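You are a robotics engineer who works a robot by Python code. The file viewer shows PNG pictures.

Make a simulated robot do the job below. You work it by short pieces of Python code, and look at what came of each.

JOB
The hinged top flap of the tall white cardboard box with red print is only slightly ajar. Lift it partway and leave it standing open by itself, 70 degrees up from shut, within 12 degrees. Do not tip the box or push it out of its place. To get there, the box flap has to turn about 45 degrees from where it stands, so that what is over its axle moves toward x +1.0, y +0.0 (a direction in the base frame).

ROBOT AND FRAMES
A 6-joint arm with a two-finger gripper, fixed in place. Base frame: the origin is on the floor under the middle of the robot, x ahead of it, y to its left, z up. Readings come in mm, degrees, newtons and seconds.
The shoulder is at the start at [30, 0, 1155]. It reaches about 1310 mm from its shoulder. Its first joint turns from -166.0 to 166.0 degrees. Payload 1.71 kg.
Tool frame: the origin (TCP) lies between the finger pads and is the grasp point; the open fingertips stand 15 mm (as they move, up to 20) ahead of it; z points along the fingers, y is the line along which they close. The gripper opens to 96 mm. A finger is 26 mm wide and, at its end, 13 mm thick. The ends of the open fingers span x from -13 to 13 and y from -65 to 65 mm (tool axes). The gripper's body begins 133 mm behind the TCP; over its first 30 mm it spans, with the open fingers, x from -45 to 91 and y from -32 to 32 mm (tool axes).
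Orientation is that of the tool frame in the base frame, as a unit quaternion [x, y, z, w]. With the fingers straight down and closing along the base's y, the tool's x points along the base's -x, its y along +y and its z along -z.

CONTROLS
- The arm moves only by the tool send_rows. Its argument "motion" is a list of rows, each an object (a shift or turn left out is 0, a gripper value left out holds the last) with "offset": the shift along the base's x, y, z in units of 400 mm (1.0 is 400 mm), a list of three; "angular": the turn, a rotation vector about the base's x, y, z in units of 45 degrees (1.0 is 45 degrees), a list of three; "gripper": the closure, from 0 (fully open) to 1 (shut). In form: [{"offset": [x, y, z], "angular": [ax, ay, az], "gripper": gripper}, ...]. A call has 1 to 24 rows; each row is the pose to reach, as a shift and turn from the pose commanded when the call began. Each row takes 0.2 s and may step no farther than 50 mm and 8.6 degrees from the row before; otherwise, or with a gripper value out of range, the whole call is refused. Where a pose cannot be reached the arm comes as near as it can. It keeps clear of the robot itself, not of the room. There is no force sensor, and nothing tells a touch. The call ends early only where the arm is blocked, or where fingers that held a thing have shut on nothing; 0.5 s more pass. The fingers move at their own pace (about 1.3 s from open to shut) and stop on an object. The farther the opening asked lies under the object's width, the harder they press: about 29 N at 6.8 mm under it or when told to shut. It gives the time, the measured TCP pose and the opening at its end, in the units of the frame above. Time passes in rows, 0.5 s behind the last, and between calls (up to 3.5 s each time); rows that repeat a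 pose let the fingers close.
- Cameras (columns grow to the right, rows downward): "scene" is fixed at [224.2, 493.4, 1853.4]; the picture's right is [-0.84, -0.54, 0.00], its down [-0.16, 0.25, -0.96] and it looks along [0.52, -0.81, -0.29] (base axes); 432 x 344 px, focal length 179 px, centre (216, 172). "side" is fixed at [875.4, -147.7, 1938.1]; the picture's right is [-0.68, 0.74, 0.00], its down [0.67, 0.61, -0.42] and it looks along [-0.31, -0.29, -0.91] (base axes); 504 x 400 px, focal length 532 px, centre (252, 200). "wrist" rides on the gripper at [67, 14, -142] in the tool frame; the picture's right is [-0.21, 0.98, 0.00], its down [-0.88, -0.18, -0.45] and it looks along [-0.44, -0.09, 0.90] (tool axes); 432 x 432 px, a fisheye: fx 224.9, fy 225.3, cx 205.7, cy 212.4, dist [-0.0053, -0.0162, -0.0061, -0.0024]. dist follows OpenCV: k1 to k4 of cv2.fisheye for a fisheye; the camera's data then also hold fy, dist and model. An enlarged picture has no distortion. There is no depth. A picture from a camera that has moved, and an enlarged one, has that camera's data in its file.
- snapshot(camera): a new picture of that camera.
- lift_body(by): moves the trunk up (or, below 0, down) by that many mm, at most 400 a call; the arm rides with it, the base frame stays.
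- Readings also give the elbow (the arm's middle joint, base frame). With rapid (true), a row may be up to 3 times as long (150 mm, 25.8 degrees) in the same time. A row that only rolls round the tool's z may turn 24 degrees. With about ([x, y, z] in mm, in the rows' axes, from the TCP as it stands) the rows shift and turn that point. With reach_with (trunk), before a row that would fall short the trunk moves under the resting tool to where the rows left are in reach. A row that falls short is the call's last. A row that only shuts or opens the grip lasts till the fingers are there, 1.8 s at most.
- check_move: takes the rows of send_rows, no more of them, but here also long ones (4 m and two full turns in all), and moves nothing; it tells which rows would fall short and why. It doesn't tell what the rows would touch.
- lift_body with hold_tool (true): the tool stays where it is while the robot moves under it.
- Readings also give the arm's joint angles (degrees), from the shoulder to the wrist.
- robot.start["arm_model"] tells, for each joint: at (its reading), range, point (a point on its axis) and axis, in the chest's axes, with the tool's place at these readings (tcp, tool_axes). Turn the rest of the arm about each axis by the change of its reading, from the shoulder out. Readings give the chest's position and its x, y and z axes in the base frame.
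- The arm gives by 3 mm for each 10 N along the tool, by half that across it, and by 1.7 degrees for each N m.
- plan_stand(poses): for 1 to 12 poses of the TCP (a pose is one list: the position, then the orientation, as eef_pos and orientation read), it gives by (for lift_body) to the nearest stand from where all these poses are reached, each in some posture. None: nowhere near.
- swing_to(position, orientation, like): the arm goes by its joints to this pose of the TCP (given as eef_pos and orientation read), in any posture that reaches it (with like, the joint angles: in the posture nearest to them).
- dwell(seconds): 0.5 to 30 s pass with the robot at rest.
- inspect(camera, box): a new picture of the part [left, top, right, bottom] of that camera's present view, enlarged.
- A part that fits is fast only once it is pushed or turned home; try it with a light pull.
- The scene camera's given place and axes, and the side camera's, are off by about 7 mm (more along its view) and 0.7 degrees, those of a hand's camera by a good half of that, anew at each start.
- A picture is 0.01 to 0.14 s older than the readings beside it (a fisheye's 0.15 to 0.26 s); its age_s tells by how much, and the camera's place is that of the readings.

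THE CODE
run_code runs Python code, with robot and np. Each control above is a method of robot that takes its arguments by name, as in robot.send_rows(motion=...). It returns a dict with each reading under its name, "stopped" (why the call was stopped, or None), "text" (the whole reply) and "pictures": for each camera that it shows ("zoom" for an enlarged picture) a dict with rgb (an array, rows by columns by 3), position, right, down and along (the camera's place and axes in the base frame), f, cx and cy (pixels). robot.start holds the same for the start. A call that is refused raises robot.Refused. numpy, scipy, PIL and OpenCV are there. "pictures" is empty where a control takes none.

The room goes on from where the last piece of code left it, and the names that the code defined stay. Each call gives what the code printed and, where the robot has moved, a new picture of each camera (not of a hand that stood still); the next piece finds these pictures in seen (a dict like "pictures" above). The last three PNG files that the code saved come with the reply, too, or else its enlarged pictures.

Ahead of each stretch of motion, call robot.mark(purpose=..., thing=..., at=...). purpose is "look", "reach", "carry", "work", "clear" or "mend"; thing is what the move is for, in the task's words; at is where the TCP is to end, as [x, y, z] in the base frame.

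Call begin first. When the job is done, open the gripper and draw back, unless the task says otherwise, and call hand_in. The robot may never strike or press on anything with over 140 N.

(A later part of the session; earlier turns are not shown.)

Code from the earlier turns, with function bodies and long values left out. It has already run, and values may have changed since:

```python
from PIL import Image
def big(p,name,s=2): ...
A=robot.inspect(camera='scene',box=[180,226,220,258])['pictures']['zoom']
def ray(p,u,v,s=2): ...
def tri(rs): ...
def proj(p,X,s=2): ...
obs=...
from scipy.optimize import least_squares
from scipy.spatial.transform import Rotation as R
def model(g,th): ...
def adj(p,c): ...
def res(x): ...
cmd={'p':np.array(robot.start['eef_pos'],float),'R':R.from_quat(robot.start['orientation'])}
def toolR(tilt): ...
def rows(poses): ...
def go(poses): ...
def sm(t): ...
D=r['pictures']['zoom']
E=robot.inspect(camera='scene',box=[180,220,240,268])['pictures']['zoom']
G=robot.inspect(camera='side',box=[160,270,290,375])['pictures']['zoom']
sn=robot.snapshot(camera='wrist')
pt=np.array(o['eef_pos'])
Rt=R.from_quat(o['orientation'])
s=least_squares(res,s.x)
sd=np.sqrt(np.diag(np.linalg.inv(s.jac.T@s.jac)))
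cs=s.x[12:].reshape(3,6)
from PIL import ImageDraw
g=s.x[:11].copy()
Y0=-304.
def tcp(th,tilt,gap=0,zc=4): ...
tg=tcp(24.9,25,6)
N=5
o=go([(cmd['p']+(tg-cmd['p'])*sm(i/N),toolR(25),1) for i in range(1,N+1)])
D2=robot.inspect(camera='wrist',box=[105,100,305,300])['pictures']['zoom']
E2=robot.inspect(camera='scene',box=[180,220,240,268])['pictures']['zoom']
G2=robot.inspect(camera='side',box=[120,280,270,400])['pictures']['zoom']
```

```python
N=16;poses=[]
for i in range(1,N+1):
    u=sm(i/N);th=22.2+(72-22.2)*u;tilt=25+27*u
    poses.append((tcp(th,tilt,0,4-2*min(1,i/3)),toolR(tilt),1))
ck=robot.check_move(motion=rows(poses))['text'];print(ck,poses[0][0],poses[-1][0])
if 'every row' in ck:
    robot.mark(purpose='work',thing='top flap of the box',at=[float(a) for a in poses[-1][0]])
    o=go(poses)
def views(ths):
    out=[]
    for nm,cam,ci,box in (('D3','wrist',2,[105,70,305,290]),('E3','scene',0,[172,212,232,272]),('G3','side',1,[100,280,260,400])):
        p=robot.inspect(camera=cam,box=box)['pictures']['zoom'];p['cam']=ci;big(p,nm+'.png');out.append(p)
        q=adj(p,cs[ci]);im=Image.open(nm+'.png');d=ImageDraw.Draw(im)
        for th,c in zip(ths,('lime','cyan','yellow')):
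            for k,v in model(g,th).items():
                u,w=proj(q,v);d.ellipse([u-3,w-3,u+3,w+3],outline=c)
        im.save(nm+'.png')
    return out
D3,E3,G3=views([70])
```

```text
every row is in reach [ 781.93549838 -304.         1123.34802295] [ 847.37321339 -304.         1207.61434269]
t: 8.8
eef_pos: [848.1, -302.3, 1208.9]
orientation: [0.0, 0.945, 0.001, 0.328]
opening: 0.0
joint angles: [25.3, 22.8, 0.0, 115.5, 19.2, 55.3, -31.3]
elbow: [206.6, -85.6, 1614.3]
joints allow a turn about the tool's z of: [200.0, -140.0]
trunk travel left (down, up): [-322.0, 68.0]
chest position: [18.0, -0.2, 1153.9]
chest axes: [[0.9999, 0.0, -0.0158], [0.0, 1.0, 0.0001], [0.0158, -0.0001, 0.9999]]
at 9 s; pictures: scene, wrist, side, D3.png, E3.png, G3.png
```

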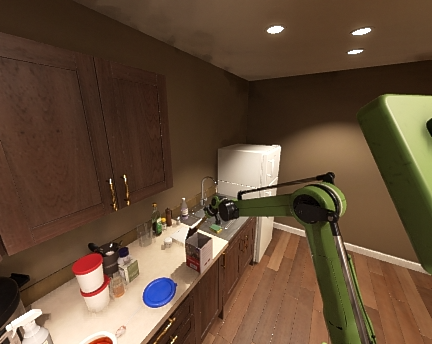

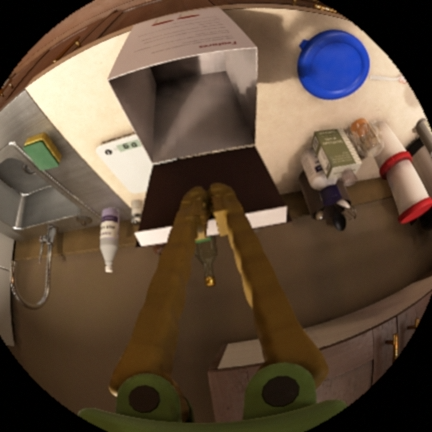

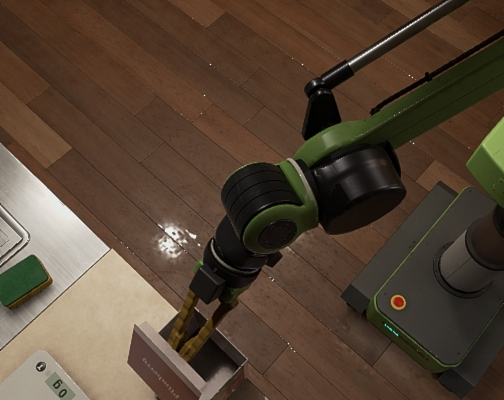

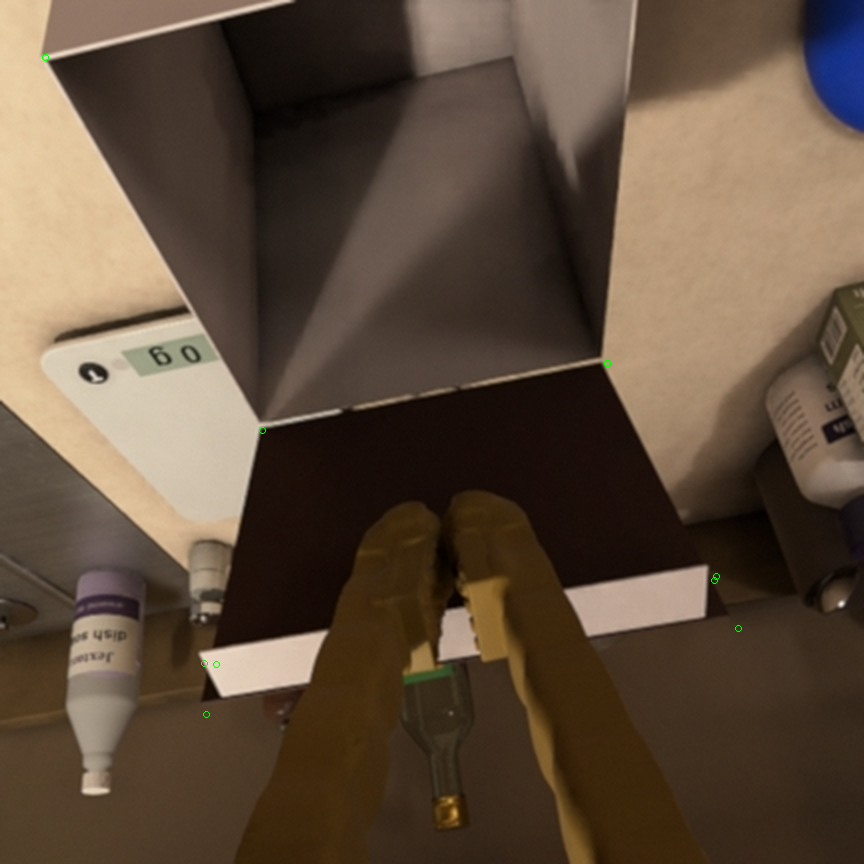

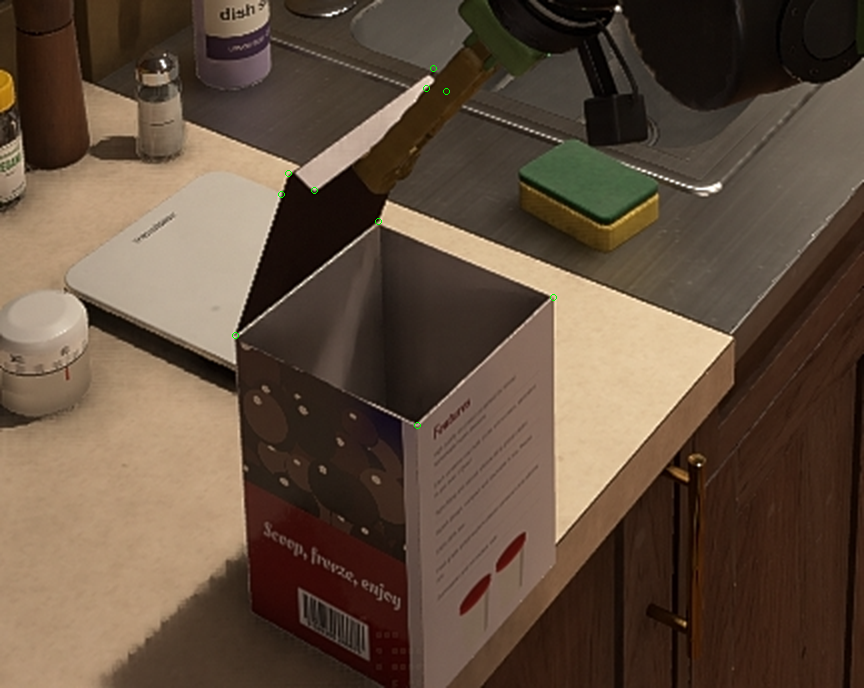

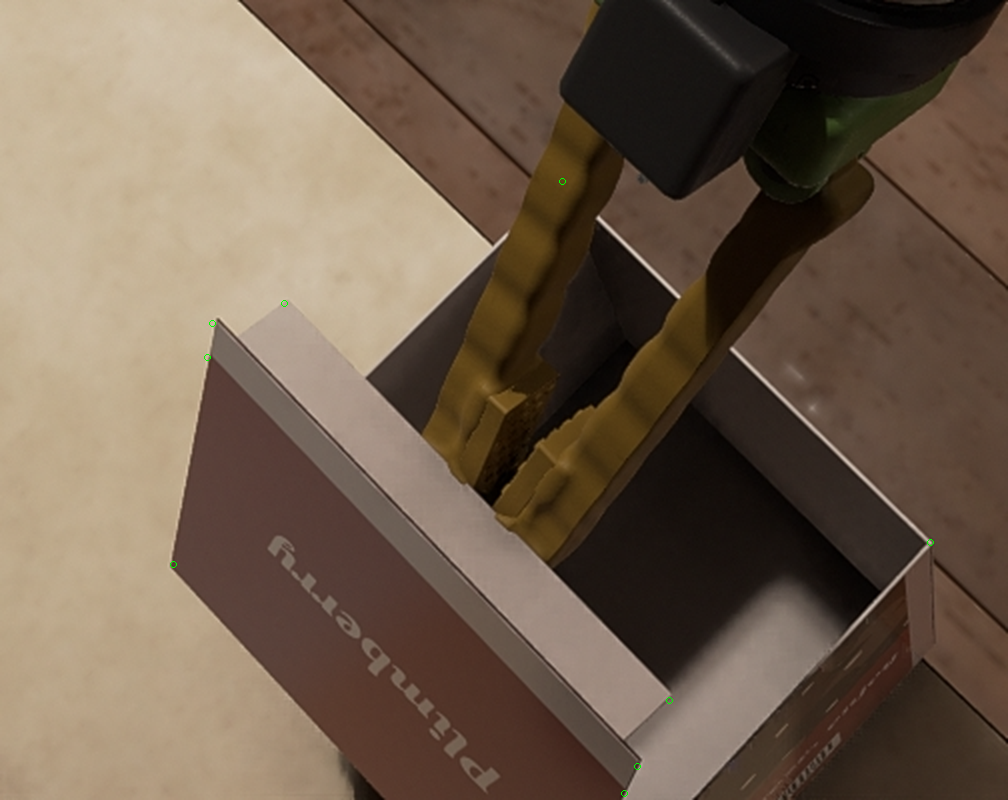

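```python
tg=tcp(63,52,0,4);print(tg)
robot.mark(purpose='clear',thing='top flap of the box',at=[float(a) for a in tg])
N=4
o=go([(cmd['p']+(tg-cmd['p'])*sm(i/N),toolR(52),1) for i in range(1,N+1)])
D3,E3,G3=views([70,65])
```

```text
[ 828.85024835 -304.         1199.40666561]
t: 10.1
eef_pos: [831.4, -299.6, 1199.3]
orientation: [0.0, 0.944, 0.001, 0.329]
opening: 0.0
joint angles: [25.8, 21.4, 0.0, 117.3, 19.6, 55.4, -31.9]
elbow: [193.7, -81.7, 1620.0]
joints allow a turn about the tool's z of: [200.0, -140.0]
trunk travel left (down, up): [-322.0, 68.0]
chest position: [17.9, -0.0, 1154.0]
chest axes: [[0.9999, 0.0, -0.0156], [0.0, 1.0, -0.0001], [0.0156, 0.0001, 0.9999]]
at 10 s; pictures: scene, wrist, side, D3.png, E3.png, G3.png
```

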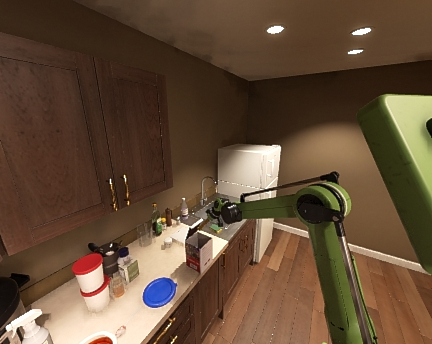

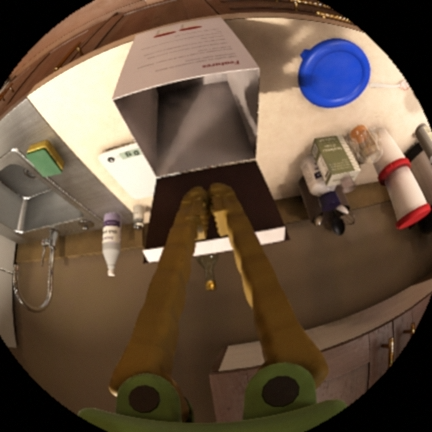

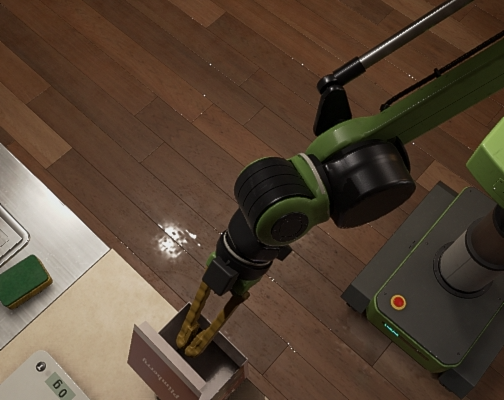

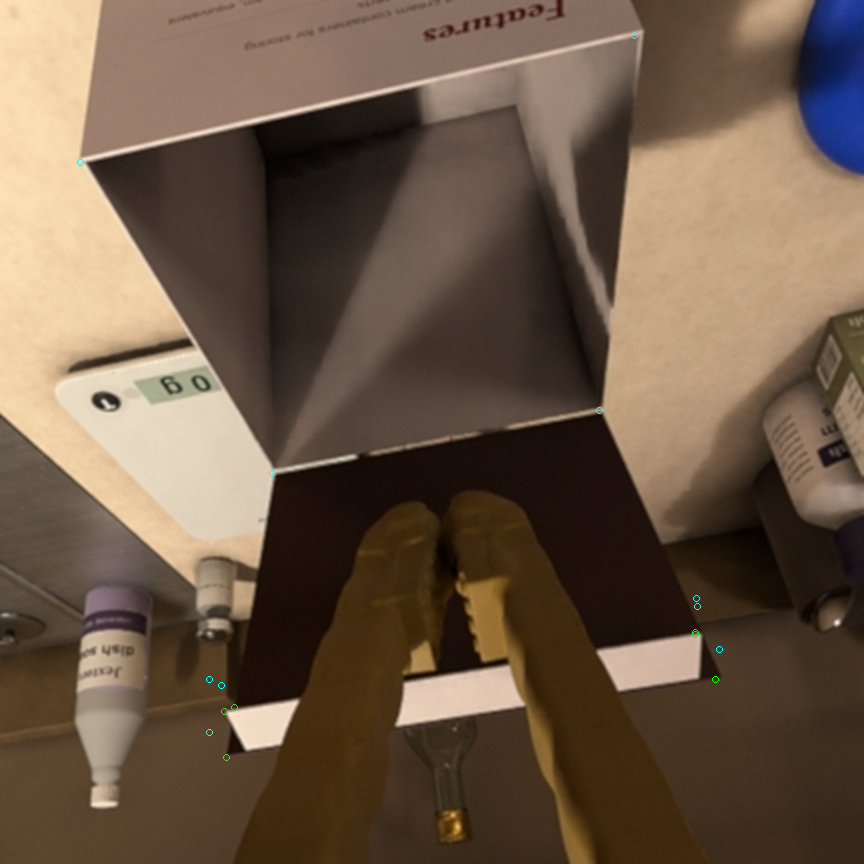

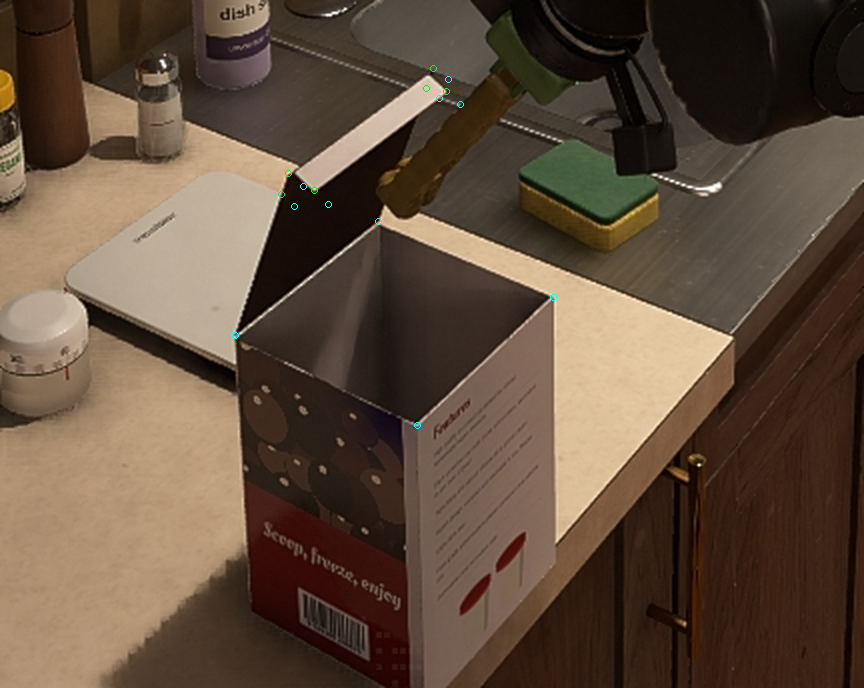

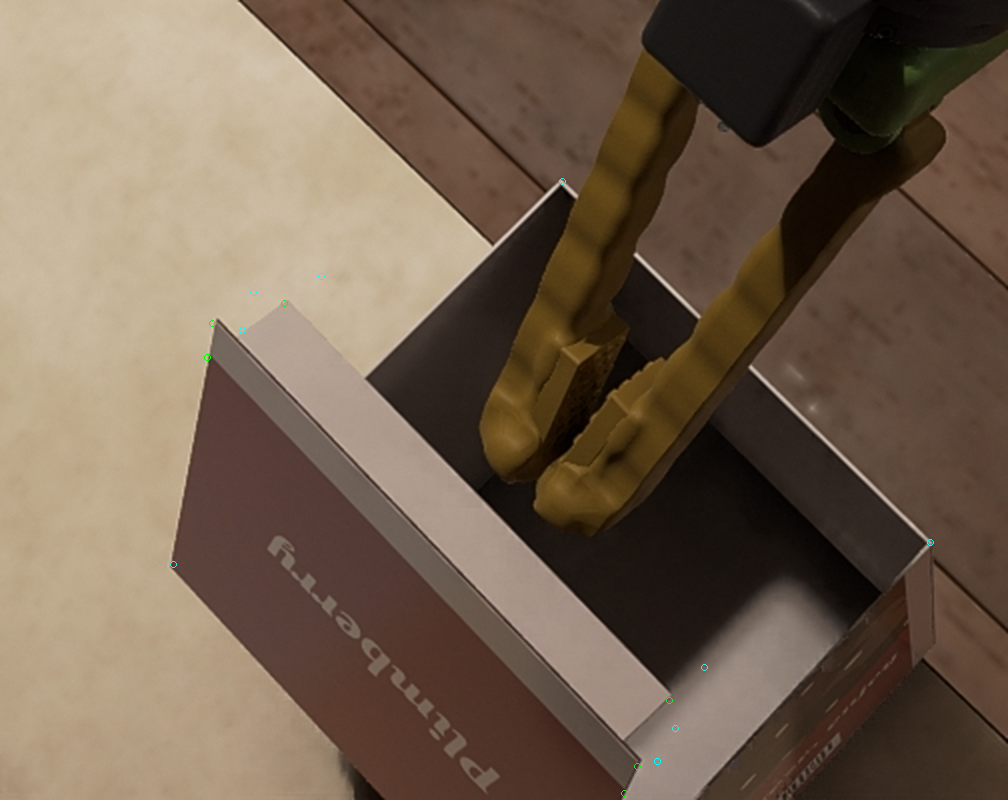

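```python
tg=cmd['p']+np.array([-150,0,100.])
robot.mark(purpose='clear',thing='top flap of the box',at=[float(a) for a in tg])
N=9
o=go([(cmd['p']+(tg-cmd['p'])*sm(i/N),toolR(52),max(0,1-(i-1)/6)) for i in range(1,N+1)])
D3,E3,G3=views([70])
```

```text
t: 12.1
eef_pos: [680.8, -301.2, 1299.7]
orientation: [0.001, 0.945, -0.001, 0.326]
opening: 96.0
joint angles: [32.5, 2.7, 0.0, 108.5, 23.4, 58.0, -39.2]
elbow: [47.9, -11.3, 1652.2]
joints allow a turn about the tool's z of: [210.0, -130.0]
trunk travel left (down, up): [-322.0, 68.0]
chest position: [17.8, -0.2, 1153.9]
chest axes: [[0.9999, 0.0, -0.0155], [0.0, 1.0, 0.0001], [0.0155, -0.0001, 0.9999]]
at 12 s; pictures: scene, wrist, side, D3.png, E3.png, G3.png
```

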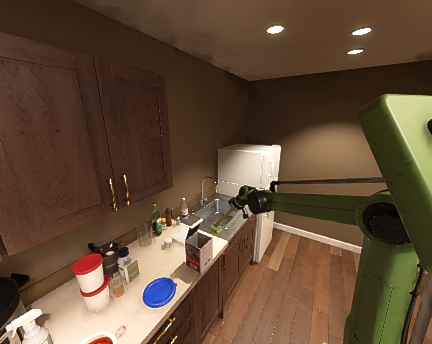

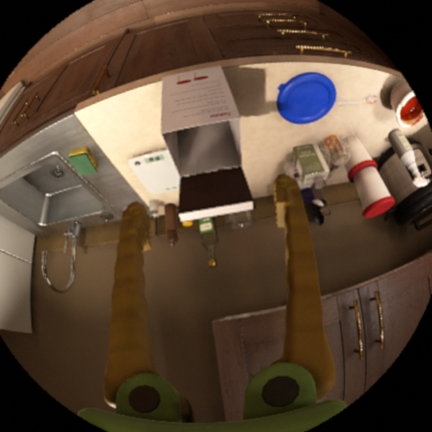

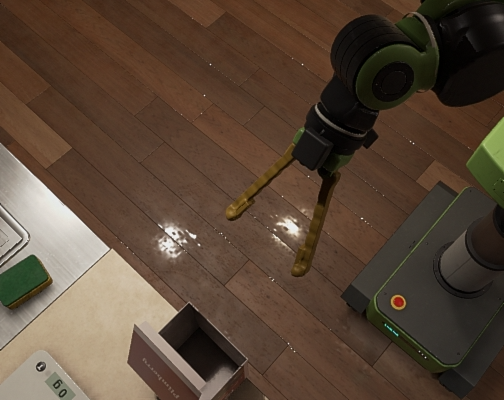

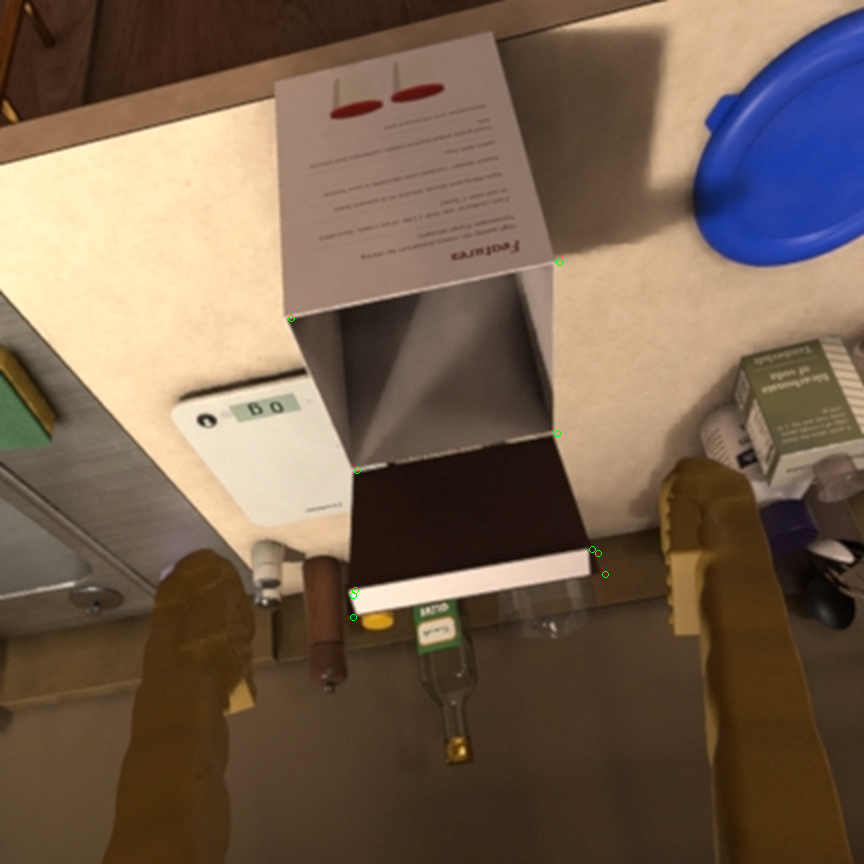

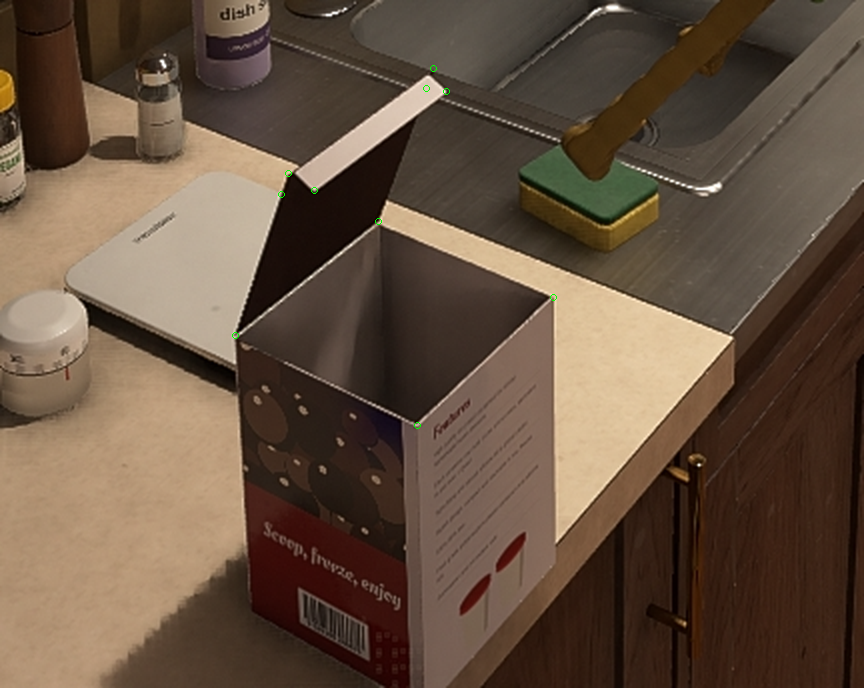

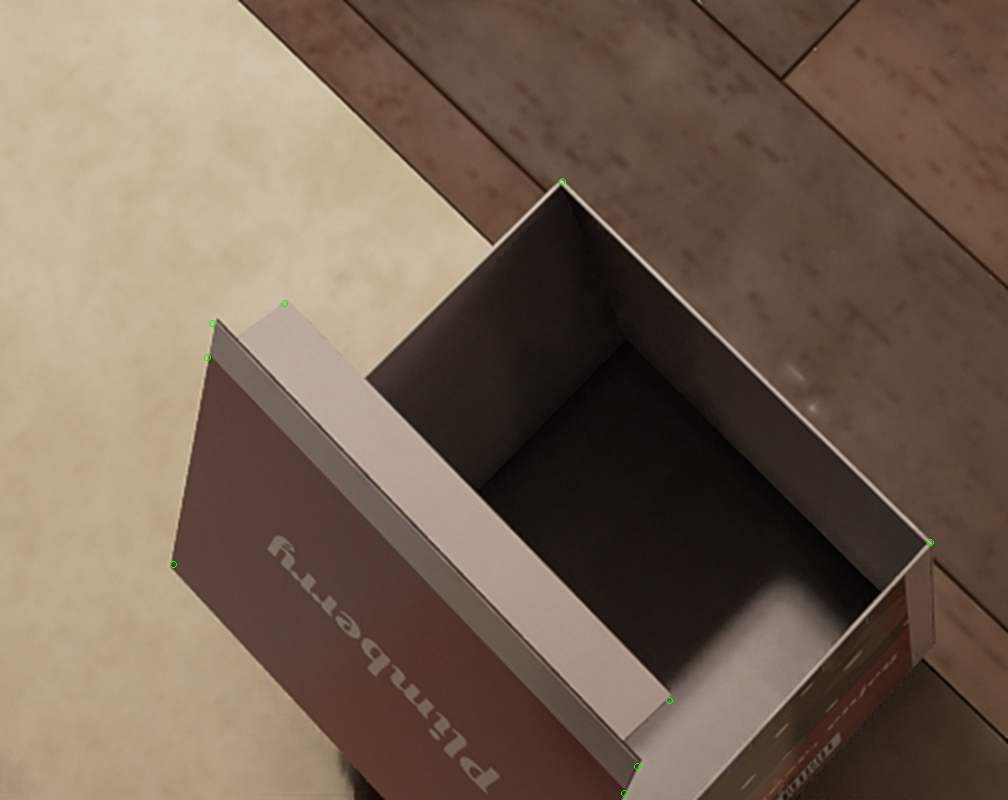

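Request:
hand_in()

```text
Handed in.
```

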